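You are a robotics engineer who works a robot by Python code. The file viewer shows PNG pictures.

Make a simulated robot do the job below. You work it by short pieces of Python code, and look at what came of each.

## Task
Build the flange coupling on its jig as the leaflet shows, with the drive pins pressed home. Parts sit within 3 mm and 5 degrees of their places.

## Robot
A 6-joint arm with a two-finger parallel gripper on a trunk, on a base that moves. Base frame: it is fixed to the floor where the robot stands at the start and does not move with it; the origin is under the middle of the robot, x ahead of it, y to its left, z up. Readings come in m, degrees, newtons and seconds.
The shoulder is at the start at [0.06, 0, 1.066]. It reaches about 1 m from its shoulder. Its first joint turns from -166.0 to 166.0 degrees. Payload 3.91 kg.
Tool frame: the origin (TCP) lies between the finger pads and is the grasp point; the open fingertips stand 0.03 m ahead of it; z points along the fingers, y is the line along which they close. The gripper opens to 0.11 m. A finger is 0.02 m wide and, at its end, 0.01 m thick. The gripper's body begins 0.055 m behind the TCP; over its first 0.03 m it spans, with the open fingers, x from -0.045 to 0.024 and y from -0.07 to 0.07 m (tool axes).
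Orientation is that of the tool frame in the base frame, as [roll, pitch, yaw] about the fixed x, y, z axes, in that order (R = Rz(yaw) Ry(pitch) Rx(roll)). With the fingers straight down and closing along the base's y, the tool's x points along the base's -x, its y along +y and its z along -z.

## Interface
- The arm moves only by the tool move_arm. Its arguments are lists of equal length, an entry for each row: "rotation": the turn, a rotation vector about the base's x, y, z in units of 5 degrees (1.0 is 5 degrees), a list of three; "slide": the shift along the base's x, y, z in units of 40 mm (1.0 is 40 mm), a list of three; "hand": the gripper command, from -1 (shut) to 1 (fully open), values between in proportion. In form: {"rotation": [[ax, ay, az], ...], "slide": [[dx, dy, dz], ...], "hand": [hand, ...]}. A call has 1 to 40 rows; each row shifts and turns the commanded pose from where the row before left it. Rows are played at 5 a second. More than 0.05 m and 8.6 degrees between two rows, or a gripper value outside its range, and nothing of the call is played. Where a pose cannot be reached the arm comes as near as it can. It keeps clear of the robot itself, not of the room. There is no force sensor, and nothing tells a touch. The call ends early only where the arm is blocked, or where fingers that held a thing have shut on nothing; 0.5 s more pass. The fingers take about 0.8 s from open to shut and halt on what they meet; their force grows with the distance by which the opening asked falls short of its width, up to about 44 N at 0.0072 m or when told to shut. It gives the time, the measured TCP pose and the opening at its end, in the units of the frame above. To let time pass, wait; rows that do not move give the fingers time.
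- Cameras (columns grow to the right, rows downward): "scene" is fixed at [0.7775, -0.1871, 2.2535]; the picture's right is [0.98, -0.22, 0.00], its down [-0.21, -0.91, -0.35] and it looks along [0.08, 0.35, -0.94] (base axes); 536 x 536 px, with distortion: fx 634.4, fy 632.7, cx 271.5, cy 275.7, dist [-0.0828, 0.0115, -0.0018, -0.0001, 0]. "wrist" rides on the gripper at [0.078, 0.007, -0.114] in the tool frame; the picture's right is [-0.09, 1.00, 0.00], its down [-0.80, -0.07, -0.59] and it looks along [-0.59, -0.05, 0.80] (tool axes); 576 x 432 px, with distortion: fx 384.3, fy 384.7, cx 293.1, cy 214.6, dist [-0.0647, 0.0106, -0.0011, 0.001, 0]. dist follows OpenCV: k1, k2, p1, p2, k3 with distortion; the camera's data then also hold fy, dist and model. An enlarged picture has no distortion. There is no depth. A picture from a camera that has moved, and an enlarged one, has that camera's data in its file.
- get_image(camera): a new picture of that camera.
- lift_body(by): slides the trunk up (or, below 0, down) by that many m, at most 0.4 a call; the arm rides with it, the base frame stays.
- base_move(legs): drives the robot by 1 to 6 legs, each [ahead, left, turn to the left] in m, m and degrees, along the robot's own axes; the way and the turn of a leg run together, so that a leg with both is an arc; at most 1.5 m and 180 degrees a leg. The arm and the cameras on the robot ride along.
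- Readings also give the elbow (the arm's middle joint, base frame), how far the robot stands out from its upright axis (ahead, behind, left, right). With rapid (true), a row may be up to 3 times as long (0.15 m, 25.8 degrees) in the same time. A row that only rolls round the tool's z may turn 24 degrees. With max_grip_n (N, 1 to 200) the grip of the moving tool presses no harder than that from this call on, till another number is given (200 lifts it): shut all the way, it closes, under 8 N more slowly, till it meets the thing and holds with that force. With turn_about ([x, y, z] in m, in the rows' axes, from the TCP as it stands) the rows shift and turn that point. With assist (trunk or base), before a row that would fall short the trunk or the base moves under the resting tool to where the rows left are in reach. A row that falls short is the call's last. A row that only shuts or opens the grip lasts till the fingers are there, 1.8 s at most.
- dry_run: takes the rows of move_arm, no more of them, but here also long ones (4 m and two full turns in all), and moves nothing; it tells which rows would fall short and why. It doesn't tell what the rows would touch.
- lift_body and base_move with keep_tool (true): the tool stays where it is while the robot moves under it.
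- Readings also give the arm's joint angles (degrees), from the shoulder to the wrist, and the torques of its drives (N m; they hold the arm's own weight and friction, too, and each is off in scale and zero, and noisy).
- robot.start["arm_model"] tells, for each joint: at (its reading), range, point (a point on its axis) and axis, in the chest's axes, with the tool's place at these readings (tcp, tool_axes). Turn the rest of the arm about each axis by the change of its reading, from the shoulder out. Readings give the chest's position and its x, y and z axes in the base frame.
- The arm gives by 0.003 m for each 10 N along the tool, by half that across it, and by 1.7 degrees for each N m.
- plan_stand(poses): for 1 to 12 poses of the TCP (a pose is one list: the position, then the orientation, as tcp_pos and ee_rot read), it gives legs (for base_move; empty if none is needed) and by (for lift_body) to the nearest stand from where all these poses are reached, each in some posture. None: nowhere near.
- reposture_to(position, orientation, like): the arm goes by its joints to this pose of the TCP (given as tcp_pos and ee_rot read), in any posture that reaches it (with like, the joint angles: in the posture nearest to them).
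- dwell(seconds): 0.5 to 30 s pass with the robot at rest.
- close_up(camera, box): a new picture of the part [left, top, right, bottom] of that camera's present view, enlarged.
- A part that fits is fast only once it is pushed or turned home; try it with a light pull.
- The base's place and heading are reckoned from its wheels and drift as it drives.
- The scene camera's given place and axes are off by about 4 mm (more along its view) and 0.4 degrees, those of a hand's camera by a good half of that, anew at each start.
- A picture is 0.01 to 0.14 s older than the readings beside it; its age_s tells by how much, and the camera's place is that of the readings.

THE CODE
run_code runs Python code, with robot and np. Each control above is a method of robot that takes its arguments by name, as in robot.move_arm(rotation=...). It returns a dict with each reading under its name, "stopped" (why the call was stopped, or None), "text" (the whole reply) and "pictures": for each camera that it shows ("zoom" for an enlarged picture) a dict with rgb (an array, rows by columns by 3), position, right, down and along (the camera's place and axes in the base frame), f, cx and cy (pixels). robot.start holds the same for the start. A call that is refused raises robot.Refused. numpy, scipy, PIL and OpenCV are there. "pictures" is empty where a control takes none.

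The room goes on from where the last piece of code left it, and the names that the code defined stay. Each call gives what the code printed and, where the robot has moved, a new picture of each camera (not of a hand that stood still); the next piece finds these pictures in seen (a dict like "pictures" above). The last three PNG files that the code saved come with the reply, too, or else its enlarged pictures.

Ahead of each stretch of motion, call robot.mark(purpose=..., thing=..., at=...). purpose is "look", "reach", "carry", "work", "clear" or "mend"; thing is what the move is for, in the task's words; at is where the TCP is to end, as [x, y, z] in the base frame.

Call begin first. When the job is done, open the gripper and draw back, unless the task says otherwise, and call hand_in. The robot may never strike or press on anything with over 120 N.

Request:
begin()

```text
The code runs in /workdir/runs/start0.
time: 0.0
tcp_pos: [0.4766, 0.202, 1.1203]
ee_rot: [-180.0, -0.1, 180.0]
grip_width: 0.1097
joint angles: [-33.9, 23.9, 0.0, 83.0, 0.0, 73.1, 33.9]
joint torques: [0.12, -15.38, -1.03, -8.83, -0.87, -0.09, 0.19]
elbow: [0.1675, 0.0691, 1.4794]
trunk travel left (down, up): [-0.481, 0.059]
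robot x, y, heading: [0.0012, -0.0012, -0.2]
stands out: [0.527, 0.28, 0.309, 0.28]
chest position: [0.0011, 0.0015, 1.0662]
chest axes: [[1.0, 0.0, -0.0007], [0.0, 1.0, -0.0007], [0.0007, 0.0007, 1.0]]
at 0 s; pictures: scene, wrist
```

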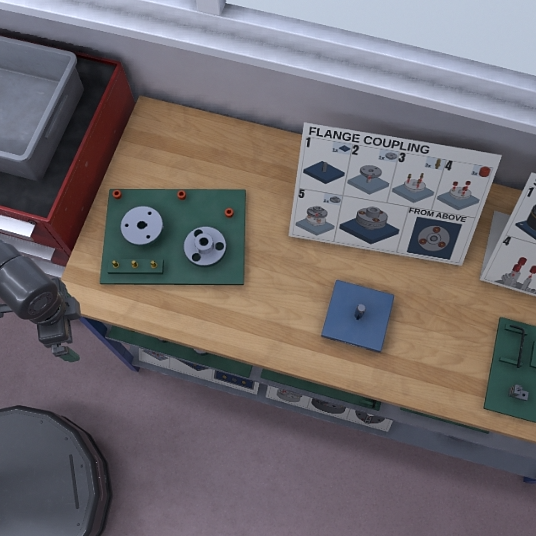

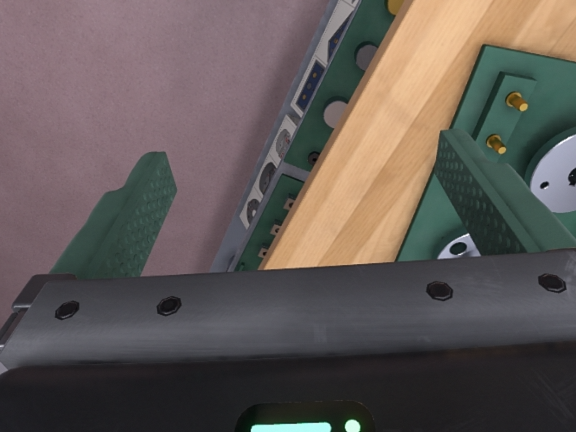

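```python
from PIL import Image
import json
def sv(p,name):
    Image.fromarray(np.array(p['rgb']).astype(np.uint8)).save(name)
r=robot.close_up(camera="scene",box=[285,110,505,280])
print(r['text']); sv(r['pictures']['zoom'],'a.png')
print({k:v for k,v in r['pictures']['zoom'].items() if k!='rgb'}, r['pictures']['zoom']['rgb'].shape)
r=robot.close_up(camera="scene",box=[95,165,255,305]); sv(r['pictures']['zoom'],'b.png')
r=robot.close_up(camera="scene",box=[310,265,410,365]); sv(r['pictures']['zoom'],'c.png')
print({k:v for k,v in robot.start.items() if k!='pictures'})
for c,p in robot.start['pictures'].items(): print(c,{k:v for k,v in p.items() if k!='rgb'})
```

```text
2.39 times; it has an f, cx and cy of its own
{'position': array([ 0.7775, -0.1871,  2.2535]), 'right': array([ 0.9753, -0.2207,  0.    ]), 'down': array([-0.2065, -0.9122, -0.3539]), 'along': array([ 0.0781,  0.3452, -0.9353]), 'f': 1518.9, 'cx': -32.4, 'cy': 464.4, 'age_s': 0.074} (536, 536, 3)
{'stopped': None, 'text': 'time: 0.0\ntcp_pos: [0.4766, 0.202, 1.1203]\nee_rot: [-180.0, -0.1, 180.0]\ngrip_width: 0.1097\njoint angles: [-33.9, 23.9, 0.0, 83.0, 0.0, 73.1, 33.9]\njoint torques: [0.12, -15.38, -1.03, -8.83, -0.87, -0.09, 0.19]\nelbow: [0.1675, 0.0691, 1.4794]\ntrunk travel left (down, up): [-0.481, 0.059]\nrobot x, y, heading: [0.0012, -0.0012, -0.2]\nstands out: [0.527, 0.28, 0.309, 0.28]\nchest position: [0.0011, 0.0015, 1.0662]\nchest axes: [[1.0, 0.0, -0.0007], [0.0, 1.0, -0.0007], [0.0007, 0.0007, 1.0]]', 'time': 0.0, 'tcp_pos': [0.4766, 0.202, 1.1203], 'ee_rot': [-180.0, -0.1, 180.0], 'grip_width': 0.1097, 'joint angles': [-33.9, 23.9, 0.0, 83.0, 0.0, 73.1, 33.9], 'joint torques': [0.12, -15.38, -1.03, -8.83, -0.87, -0.09, 0.19], 'elbow': [0.1675, 0.0691, 1.4794], 'trunk travel left (down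, up)': [-0.481, 0.059], 'robot x, y, heading': [0.0012, -0.0012, -0.2], 'stands out': [0.527, 0.28, 0.309, 0.28], 'chest position': [0.0011, 0.0015, 1.0662], 'chest axes': [[1.0, 0.0, -0.0007], [0.0, 1.0, -0.0007], [0.0007, 0.0007, 1.0]], 'arm_model': {'at': [-33.93, 23.9, 0.0, 82.98, 0.0, 73.12, 33.93], 'range': [[-164.0, 164.0], [-84.0, 118.0], [0.0, 0.0], [2.0, 152.0], [-164.0, 164.0], [-115.0, 115.0], [-172.0, 172.0]], 'point': [[0.0594, -0.0006, -0.1798], [0.0592, -0.0008, 0.0002], [0.1025, 0.0283, 0.1182], [0.1656, 0.0707, 0.4137], [0.245, 0.1242, 0.3325], [0.4758, 0.201, 0.2616], [0.4758, 0.201, 0.1916]], 'axis': [[0.0007, 0.0007, -1.0], [-0.5582, 0.8297, 0.0002], [0.0, 0.0, 0.0], [-0.5582, 0.8297, 0.0002], [0.7941, 0.5344, -0.2895], [-0.5583, 0.8297, 0.0001], [0.0008, 0.0007, -1.0]], 'slides': [False, False, False, False, False, False, False], 'tcp': [0.476, 0.2011, 0.0566], 'tool_axes': [[-1.0, 0.0, -0.0008], [0.0, 1.0, 0.0007], [0.0008, 0.0007, -1.0]]}}
scene {'position': array([ 0.7775, -0.1871,  2.2535]), 'right': array([ 0.9753, -0.2207,  0.    ]), 'down': array([-0.2065, -0.9122, -0.3539]), 'along': array([ 0.0781,  0.3452, -0.9353]), 'f': 634.4, 'cx': 271.5, 'cy': 275.7, 'fy': 632.7, 'dist': array([-0.0828,  0.0115, -0.0018, -0.0001,  0.    ]), 'model': 'radial', 'age_s': 0.074}
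wrist {'position': array([0.3992, 0.2099, 1.2369]), 'right': array([ 0.0864,  0.9962, -0.001 ]), 'down': array([ 0.8016, -0.0689,  0.5939]), 'along': array([ 0.5917, -0.0522, -0.8044]), 'f': 384.3, 'cx': 293.1, 'cy': 214.6, 'fy': 384.7, 'dist': array([-0.0647,  0.0106, -0.0011,  0.001 ,  0.    ]), 'model': 'radial', 'age_s': 0.016}
at 0 s; pictures: a.png, b.png, c.png
```

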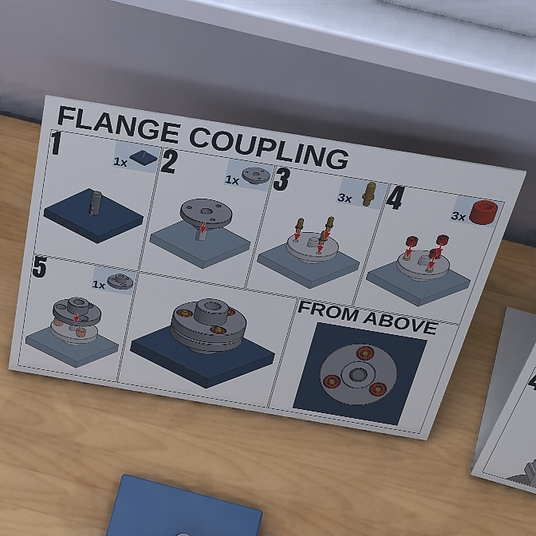

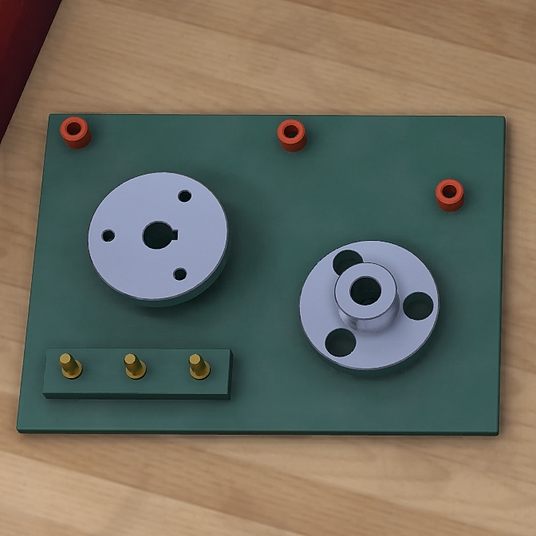

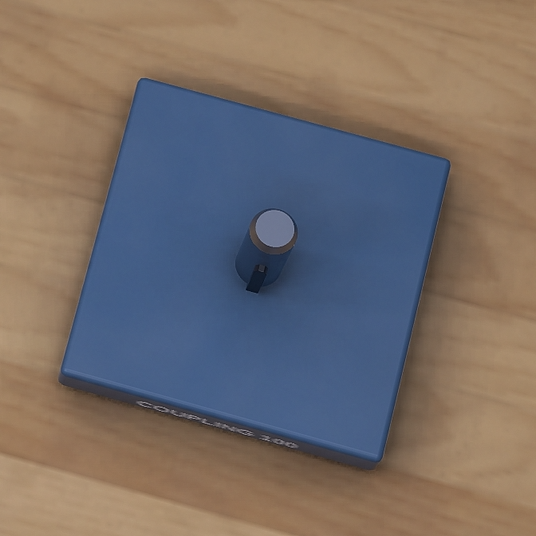

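```python
def zoom(box,name,cam="scene",up=2):
    r=robot.close_up(camera=cam,box=box); p=r['pictures']['zoom']
    im=Image.fromarray(np.array(p['rgb']).astype(np.uint8))
    im=im.resize((int(im.width*up),int(im.height*up)),Image.LANCZOS); im.save(name); return p
zoom([298,125,398,205],'a.png');zoom([390,135,490,220],'b.png');zoom([288,180,408,260],'c.png');
```

```text
at 0 s; pictures: a.png, b.png, c.png
```

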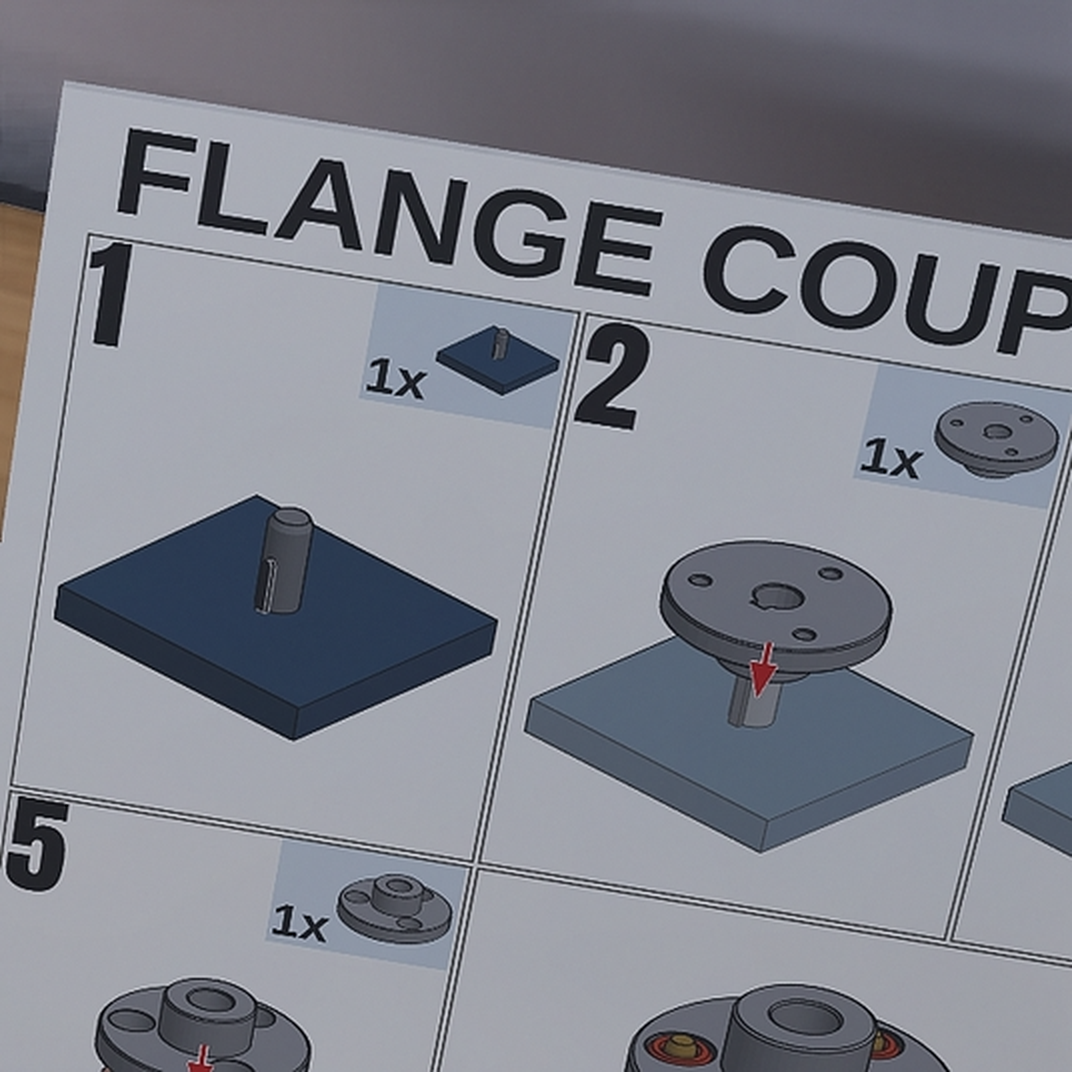

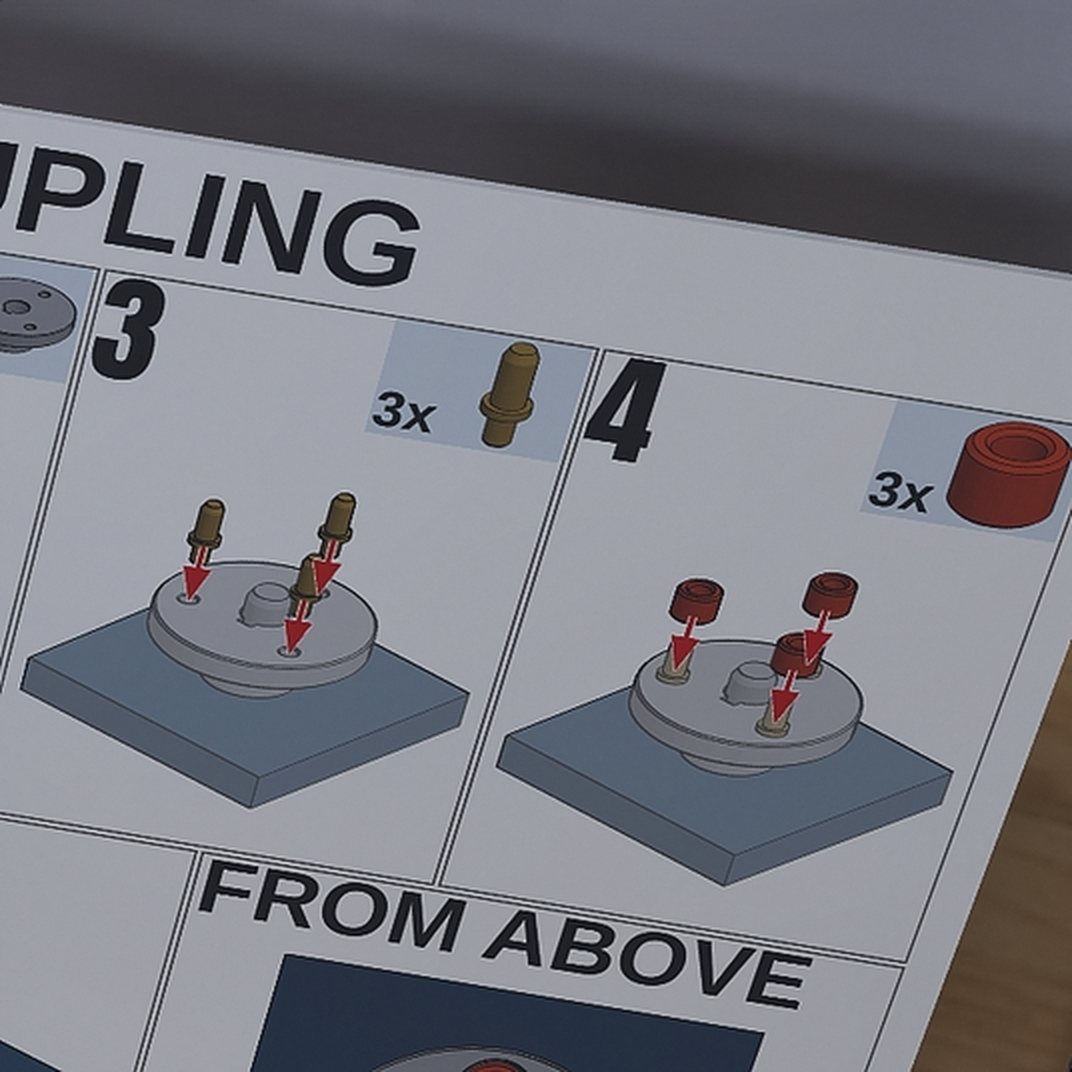

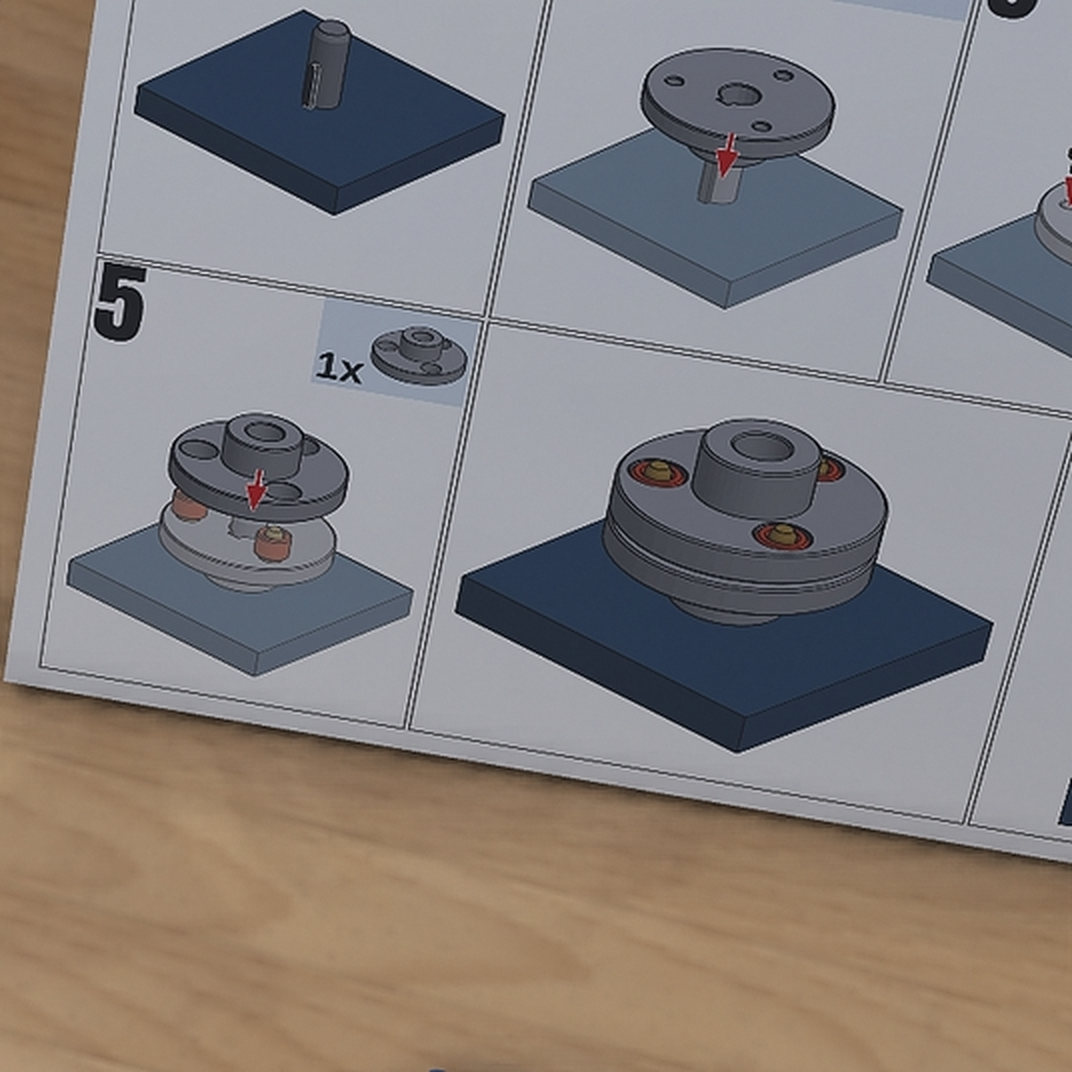

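```python
zoom([395,195,475,275],'a.png');zA=zoom([100,195,189,284],'b.png');zW=zoom([400,20,576,270],'c.png',cam='wrist');
for p in (zA,zW): print({k:v for k,v in p.items() if k!='rgb'},p['rgb'].shape)
```

```text
{'position': array([ 0.7775, -0.1871,  2.2535]), 'right': array([ 0.9753, -0.2207,  0.    ]), 'down': array([-0.2065, -0.9122, -0.3539]), 'along': array([ 0.0781,  0.3452, -0.9353]), 'f': 3775.8, 'cx': 1027.5, 'cy': 484.9, 'age_s': 0.074} (536, 536, 3)
{'position': array([0.3992, 0.2099, 1.2369]), 'right': array([ 0.0864,  0.9962, -0.001 ]), 'down': array([ 0.8016, -0.0689,  0.5939]), 'along': array([ 0.5917, -0.0522, -0.8044]), 'f': 641.2, 'cx': 54.7, 'cy': 339.1, 'age_s': 0.016} (435, 576, 3)
at 0 s; pictures: a.png, b.png, c.png
```

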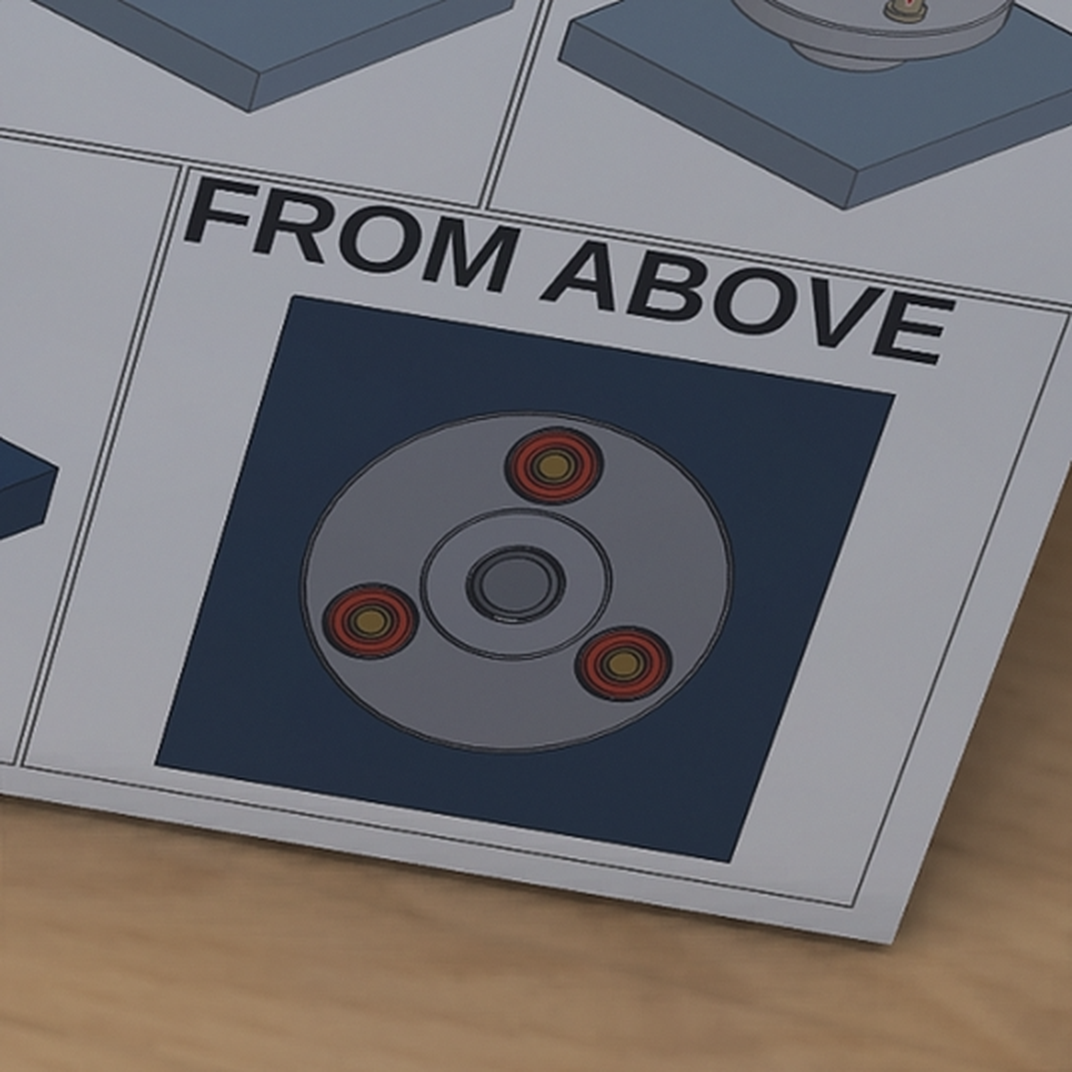

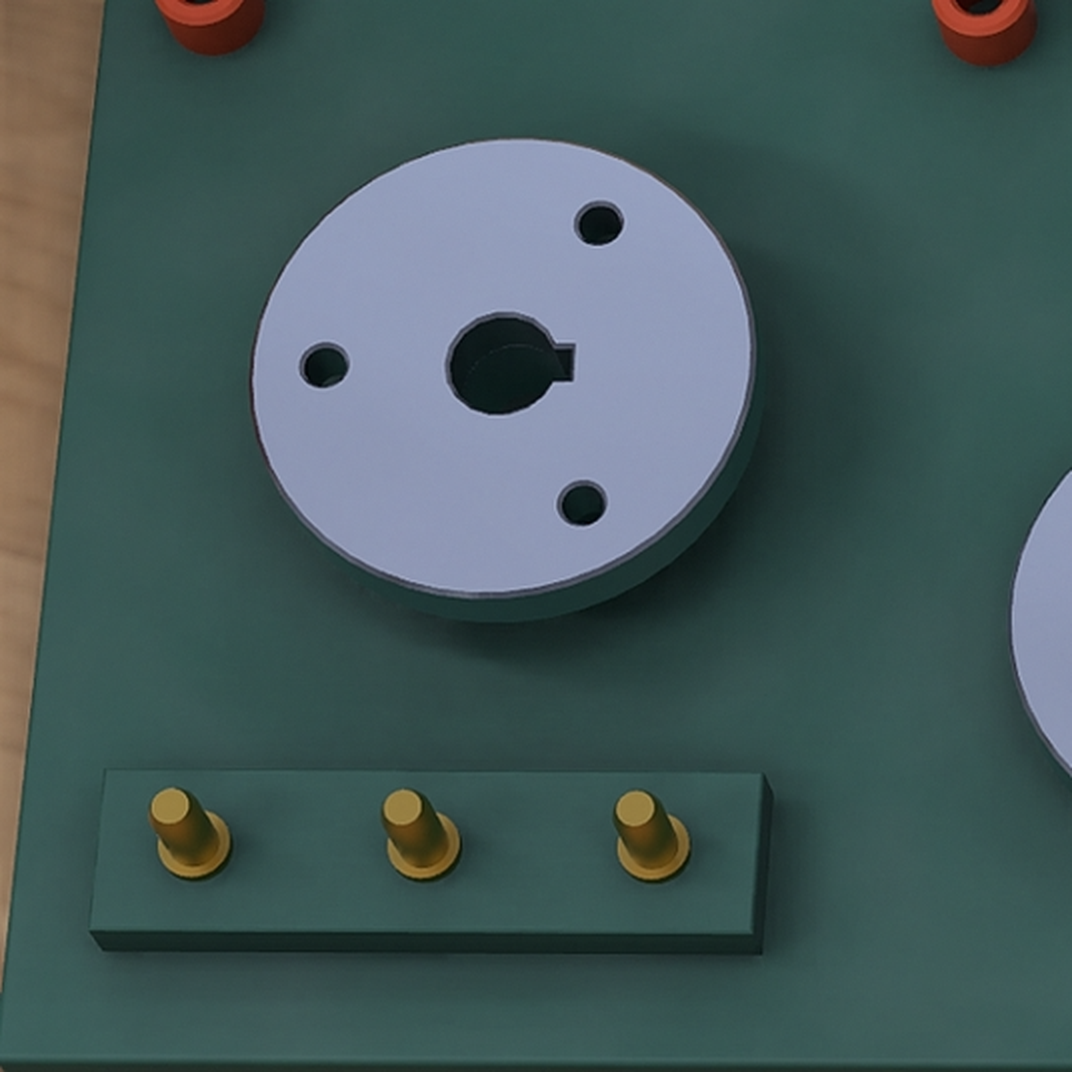

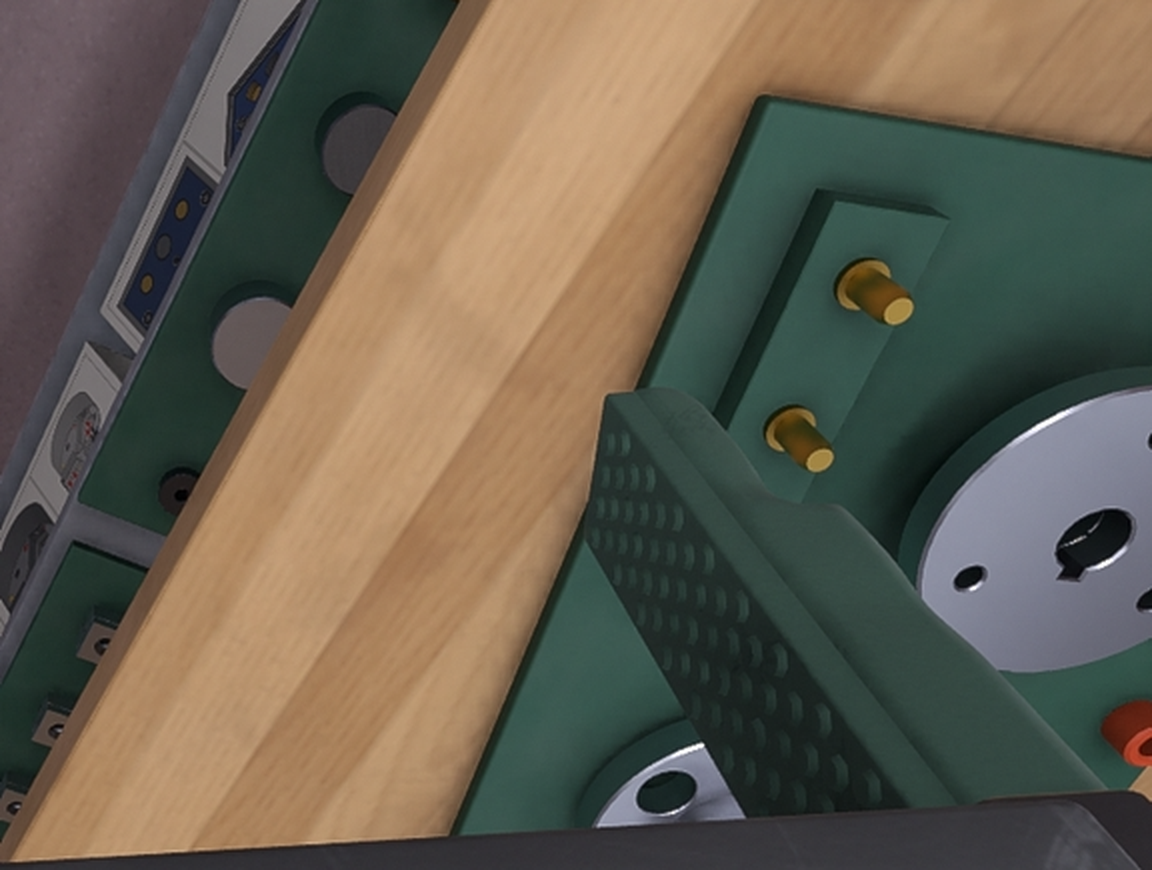

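```python
import cv2
from scipy.spatial.transform import Rotation as Rot
np.set_printoptions(precision=4,suppress=True,linewidth=150)
def ray(p,u,v,up=1):
    u=(u+.5)/up-.5; v=(v+.5)/up-.5
    if 'dist' in p and p['dist'] is not None:
        K=np.array([[p['f'],0,p['cx']],[0,p.get('fy',p['f']),p['cy']],[0,0,1]])
        x,y=cv2.undistortPoints(np.array([[[u,v]]],float),K,np.array(p['dist'],float))[0,0]
    else:
        x=(u-p['cx'])/p['f']; y=(v-p['cy'])/p.get('fy',p['f'])
    d=np.array(p['right'])*x+np.array(p['down'])*y+np.array(p['along'])
    return np.array(p['position'],float),d/np.linalg.norm(d)
def onz(p,u,v,z,up=1):
    o,d=ray(p,u,v,up); return o+d*(z-o[2])/d[2]
def tri(rays):
    A=np.zeros((3,3));b=np.zeros(3)
    for o,d in rays:
        M=np.eye(3)-np.outer(d,d);A+=M;b+=M@o
    X=np.linalg.solve(A,b)
    return X,[np.linalg.norm(np.cross(X-o,d)) for o,d in rays]
def proj(p,X,up=1):
    X=np.atleast_2d(X)-np.array(p['position'])
    z=X@np.array(p['along']);x=X@np.array(p['right'])/z;y=X@np.array(p['down'])/z
    if 'dist' in p and p['dist'] is not None:
        k1,k2,p1,p2,k3=p['dist'];r2=x*x+y*y;s=1+k1*r2+k2*r2*r2+k3*r2**3
        x,y=x*s+2*p1*x*y+p2*(r2+2*x*x),y*s+p1*(r2+2*y*y)+2*p2*x*y
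    uv=np.c_[x*p['f']+p['cx'],y*p.get('fy',p['f'])+p['cy']]
    return (uv+.5)*up-.5
for n,a,b in [('pin1',(170,807),(898,310)),('pin2',(403,808),(818,459)),('hole',(582,502),(969,577)),('ctr',(501,363),(1095,540)),('hold far',(105,769),(949,218)),('hold near',(90,931),(836,200)),('hold near bot',(103,950),(817,190))]:
    print(n,*tri([ray(zA,*a,2),ray(zW,*b,2)]))
S0=robot.start['pictures']['scene'];W0=robot.start['pictures']['wrist']
print(tri([ray(S0,100.5,282.5),ray(zW,758,97,2)]))
```

```text
pin1 [0.5439 0.4203 0.8958] [np.float64(0.0068250501093968735), np.float64(0.0068250501093969585)]
pin2 [0.5877 0.4089 0.8975] [np.float64(0.0072504001829113264), np.float64(0.007250400182911511)]
hole [0.6323 0.465  0.8985] [np.float64(0.007299369816955399), np.float64(0.007299369816955506)]
ctr [0.6217 0.4991 0.898 ] [np.float64(0.00694563168103761), np.float64(0.0069456316810375856)]
hold far [0.5283 0.4427 0.8701] [np.float64(0.0070068479674461415), np.float64(0.007006847967446077)]
hold near [0.5205 0.4086 0.8719] [np.float64(0.006771675271248634), np.float64(0.006771675271248724)]
hold near bot [0.5206 0.408  0.8621] [np.float64(0.007066283320005159), np.float64(0.007066283320005098)]
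(array([0.4971, 0.3929, 0.8514]), [np.float64(0.009023117288916168), np.float64(0.009023117288916041)])
at 0 s; pictures: none, as the robot has not moved
```

```python
for n,uv,z in [('bench corner',(62,283),.853),('bench front L',(82,311),.853),('bench front R',(535,438),.853),('bench back',(140,97),.853),('flangeA',(141.5,224.5),.898),('flangeB',(204,241),.898),('bush1',(117,193),.875),('bush2',(181,194),.875),('bush3',(228.5,212),.875),('jig shaft top',(360.5,307.5),.92),('jig c1',(337,280),.87),('jig c2',(394,295),.87),('jig c3',(381,350),.87),('jig c4',(322,335),.87),('leaf L',(289,235),.853),('leaf R',(463,264),.853),('robot base',(110,480),.2)]:
    print(n,onz(S0,*uv,z))
a=onz(zA,252,368,.898,2);b=onz(zA,757,355,.898,2);print(np.linalg.norm(a-b))
hs=np.array([onz(zA,*uv,.898,2) for uv in [(324,365),(599,222),(582,502)]]);c=hs.mean(0);print(hs,c,np.linalg.norm(hs-c,axis=1),np.degrees(np.arctan2((hs-c)[:,1],(hs-c)[:,0])))
zJ=zoom([315,270,404,359],'a.png');zB=zoom([160,185,249,274],'b.png');zJ2=zoom([345,295,375,325],'c.png')
```

```text
bench corner [0.4058 0.421  0.853 ]
bench front L [0.4445 0.341  0.853 ]
bench front R [ 1.3737 -0.1705  0.853 ]
bench back [0.6649 0.9057 0.853 ]
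flangeA [0.6194 0.5076 0.898 ]
flangeB [0.7561 0.4327 0.898 ]
bush1 [0.5702 0.6179 0.875 ]
bush2 [0.7238 0.5797 0.875 ]
bush3 [0.8277 0.5056 0.875 ]
jig shaft top [1.064  0.1881 0.92  ]
jig c1 [1.0394 0.2794 0.87  ]
jig c2 [1.1587 0.2142 0.87  ]
jig c3 [1.0929 0.0951 0.87  ]
jig c4 [0.9724 0.1585 0.87  ]
leaf L [0.959  0.4234 0.853 ]
leaf R [1.3484 0.2576 0.853 ]
robot base [0.3053 0.0138 0.2   ]
0.09979689082290434
[[0.5847 0.5137 0.898 ]
 [0.6427 0.5329 0.898 ]
 [0.63   0.4731 0.898 ]] [0.6191 0.5066 0.898 ] [0.0351 0.0353 0.0352] [168.2016  48.1814 -72.0442]
at 0 s; pictures: a.png, b.png, c.png
```

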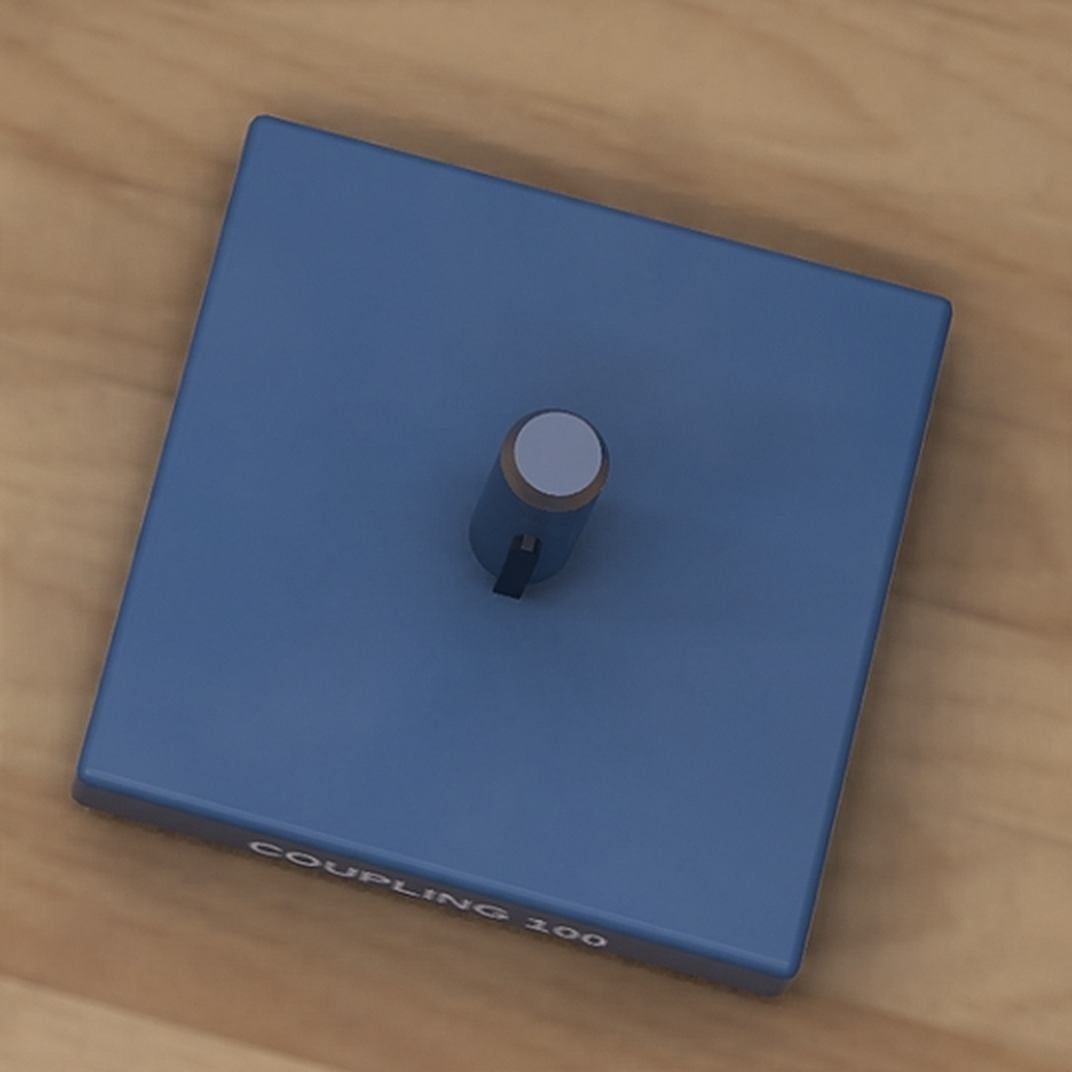

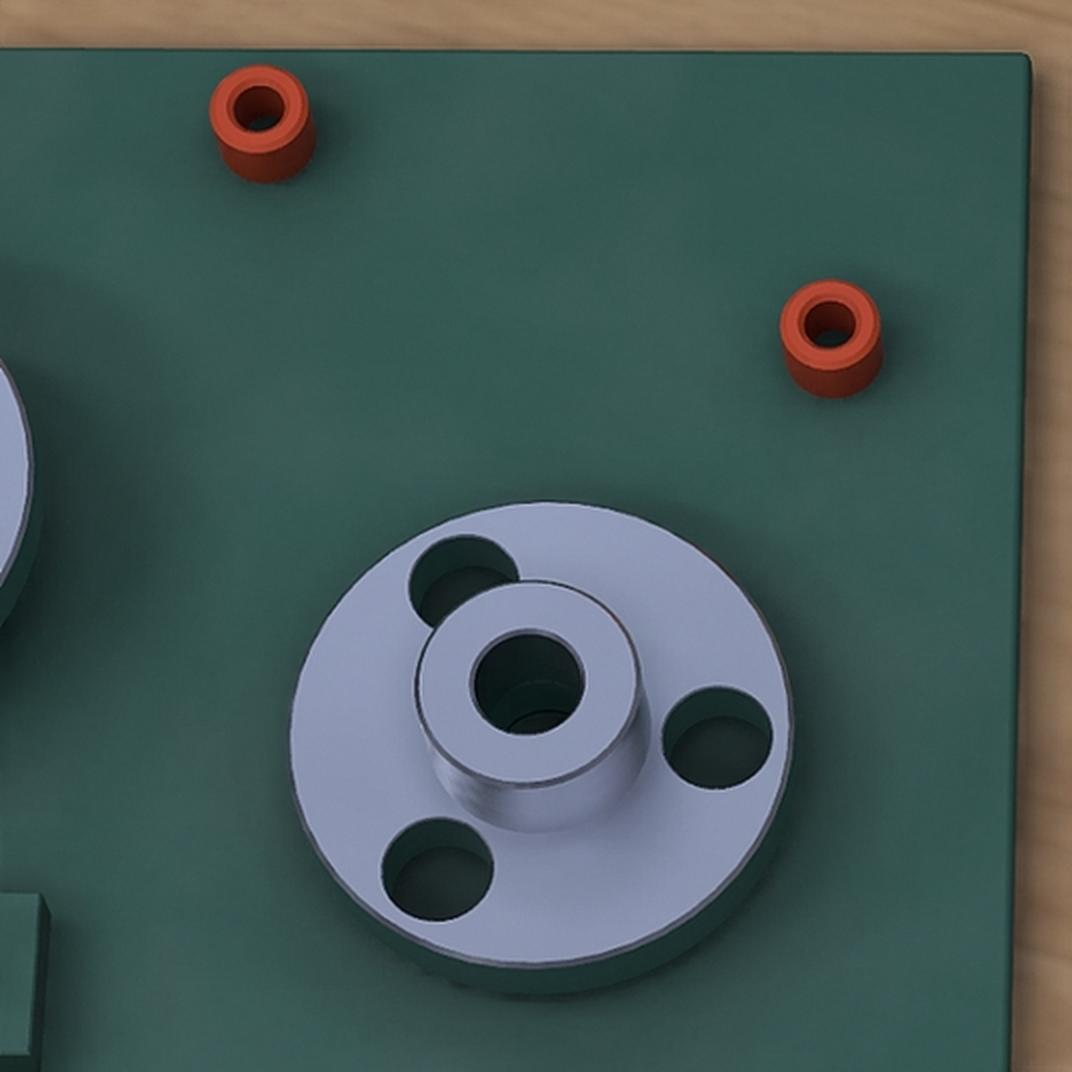

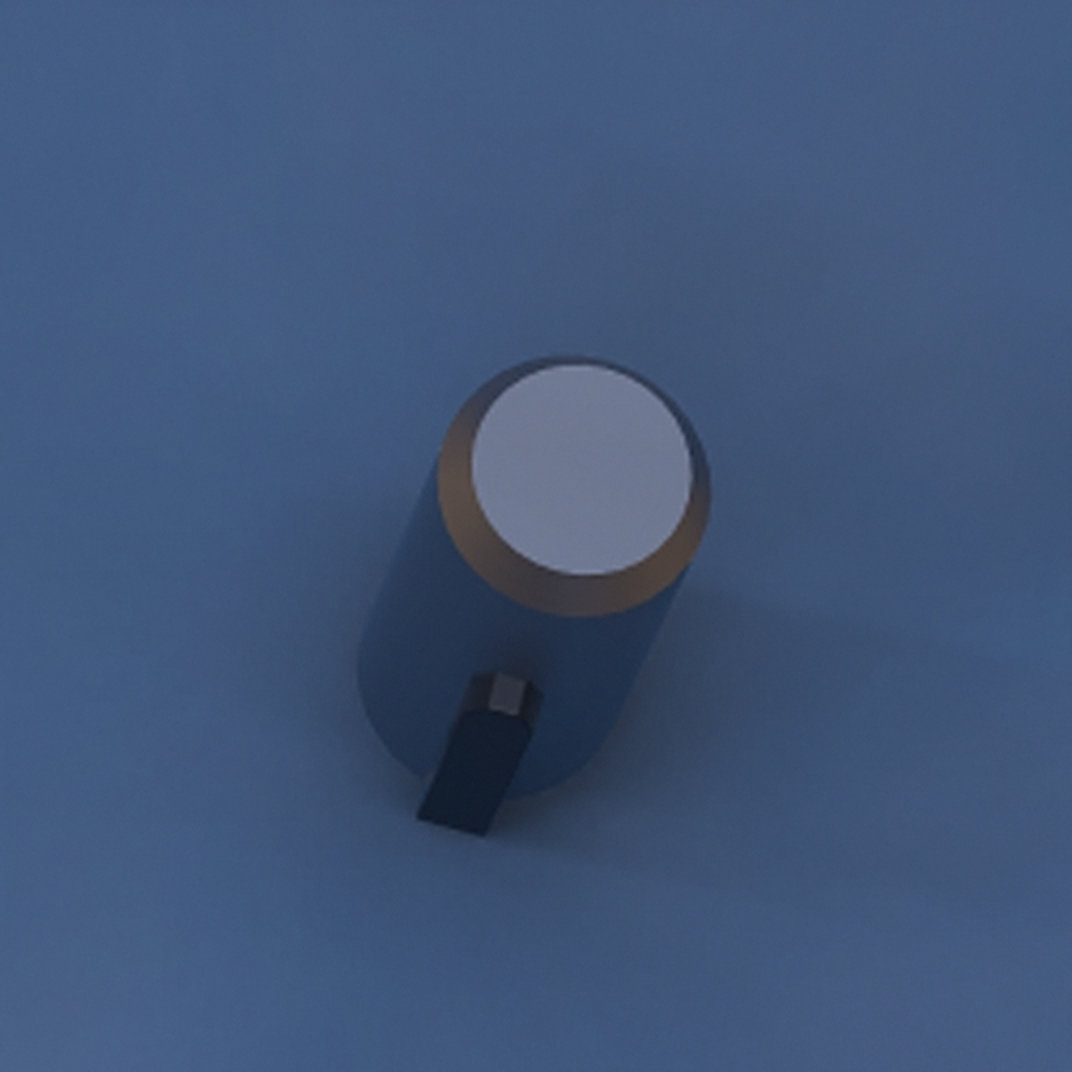

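```python
th=np.radians(61);tg=np.array([0.522,-0.150])
R2=lambda a:np.array([[np.cos(a),-np.sin(a)],[np.sin(a),np.cos(a)]])
al=R2(-th/2)@tg/(np.sin(th/2)/(th/2));print(al)
end=tg+R2(th)@np.array([0.476,0.202])
robot.mark(purpose="reach",thing="keyed flange",at=[float(end[0]),float(end[1]),1.12])
r=robot.base_move(legs=[[float(al[0]),float(al[1]),61]]);print(r['text']);last=r
for c,p in r['pictures'].items(): print(c,{k:v for k,v in p.items() if k!='rgb'})
```

```text
[ 0.3919 -0.4134]
time: 3.5
tcp_pos: [0.5782, 0.3704, 1.1215]
ee_rot: [-179.9, -0.1, -118.7]
grip_width: 0.1097
joint angles: [-33.9, 23.9, 0.0, 82.9, 0.0, 73.2, 33.9]
joint torques: [0.37, -15.08, -1.05, -8.89, -0.85, -0.04, 0.16]
elbow: [0.5432, 0.033, 1.4783]
trunk travel left (down, up): [-0.481, 0.059]
robot x, y, heading: [0.5296, -0.146, 61.2]
stands out: [0.527, 0.28, 0.309, 0.28]
chest position: [0.5258, -0.1451, 1.0655]
chest axes: [[0.4789, 0.8779, -0.0008], [-0.8779, 0.4789, -0.0007], [-0.0002, 0.001, 1.0]]
cut short: leg 1
at 3 s; pictures: scene, wrist
```

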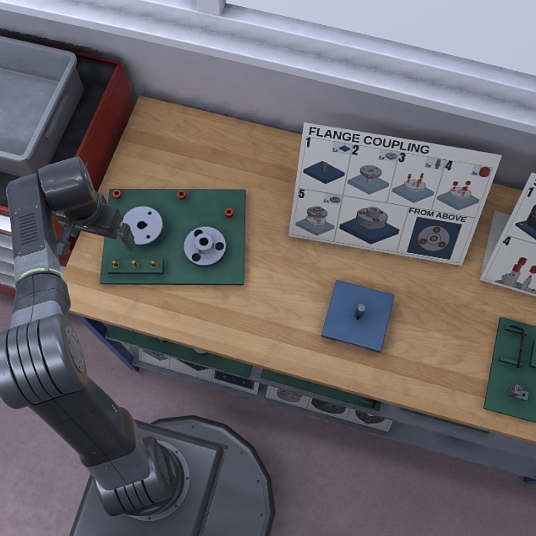

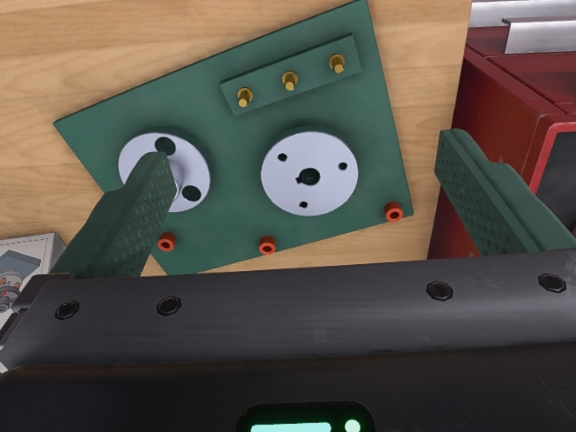

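```python
print(last['stopped'],[k for k in last])
W1=seen['wrist'];print({k:v for k,v in W1.items() if k!='rgb'})
def Rtool(r): return Rot.from_euler('xyz',r['ee_rot'],degrees=True).as_matrix()
def camR(p): return np.c_[p['right'],p['down'],p['along']]
def rel(r,p):
    R=Rtool(r);return R.T@(np.array(p['position'])-r['tcp_pos']),R.T@camR(p)
print(rel(robot.start,W0));print(rel(last,W1))
z1A=zoom([245,125,375,222],'a.png','wrist');z1P=zoom([215,25,365,130],'b.png','wrist');z1B=zoom([110,110,420,270],'c.png','wrist')
for p in (z1A,z1P,z1B): print({k:v for k,v in p.items() if k!='rgb'},p['rgb'].shape)
```

```text
None ['stopped', 'text', 'time', 'tcp_pos', 'ee_rot', 'grip_width', 'joint angles', 'joint torques', 'elbow', 'trunk travel left (down, up)', 'robot x, y, heading', 'stands out', 'chest position', 'chest axes', 'cut short', 'pictures']
{'position': array([0.534 , 0.3048, 1.236 ]), 'right': array([-0.8322,  0.5544, -0.0021]), 'down': array([0.445 , 0.6702, 0.5941]), 'along': array([ 0.3308,  0.4935, -0.8045]), 'f': 384.3, 'cx': 293.1, 'cy': 214.6, 'fy': 384.7, 'dist': array([-0.0647,  0.0106, -0.0011,  0.001 ,  0.    ]), 'model': 'radial', 'age_s': 0.02}
(array([ 0.0776,  0.0079, -0.1165]), array([[-0.0864, -0.8006, -0.5931],
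       [ 0.9962, -0.0689, -0.0522],
       [ 0.0008, -0.5953,  0.8034]]))
(array([ 0.079 ,  0.0071, -0.1144]), array([[-0.0867, -0.8005, -0.5931],
       [ 0.9962, -0.0695, -0.0518],
       [ 0.0002, -0.5954,  0.8036]]))
{'position': array([0.534 , 0.3048, 1.236 ]), 'right': array([-0.8322,  0.5544, -0.0021]), 'down': array([0.445 , 0.6702, 0.5941]), 'along': array([ 0.3308,  0.4935, -0.8045]), 'f': 1694.0, 'cx': 212.9, 'cy': 399.3, 'age_s': 0.02} (435, 576, 3)
{'position': array([0.534 , 0.3048, 1.236 ]), 'right': array([-0.8322,  0.5544, -0.0021]), 'down': array([0.445 , 0.6702, 0.5941]), 'along': array([ 0.3308,  0.4935, -0.8045]), 'f': 1451.1, 'cx': 300.4, 'cy': 741.1, 'age_s': 0.02} (435, 576, 3)
{'position': array([0.534 , 0.3048, 1.236 ]), 'right': array([-0.8322,  0.5544, -0.0021]), 'down': array([0.445 , 0.6702, 0.5941]), 'along': array([ 0.3308,  0.4935, -0.8045]), 'f': 702.6, 'cx': 341.6, 'cy': 263.3, 'age_s': 0.02} (435, 576, 3)
at 3 s; pictures: a.png, b.png, c.png
```

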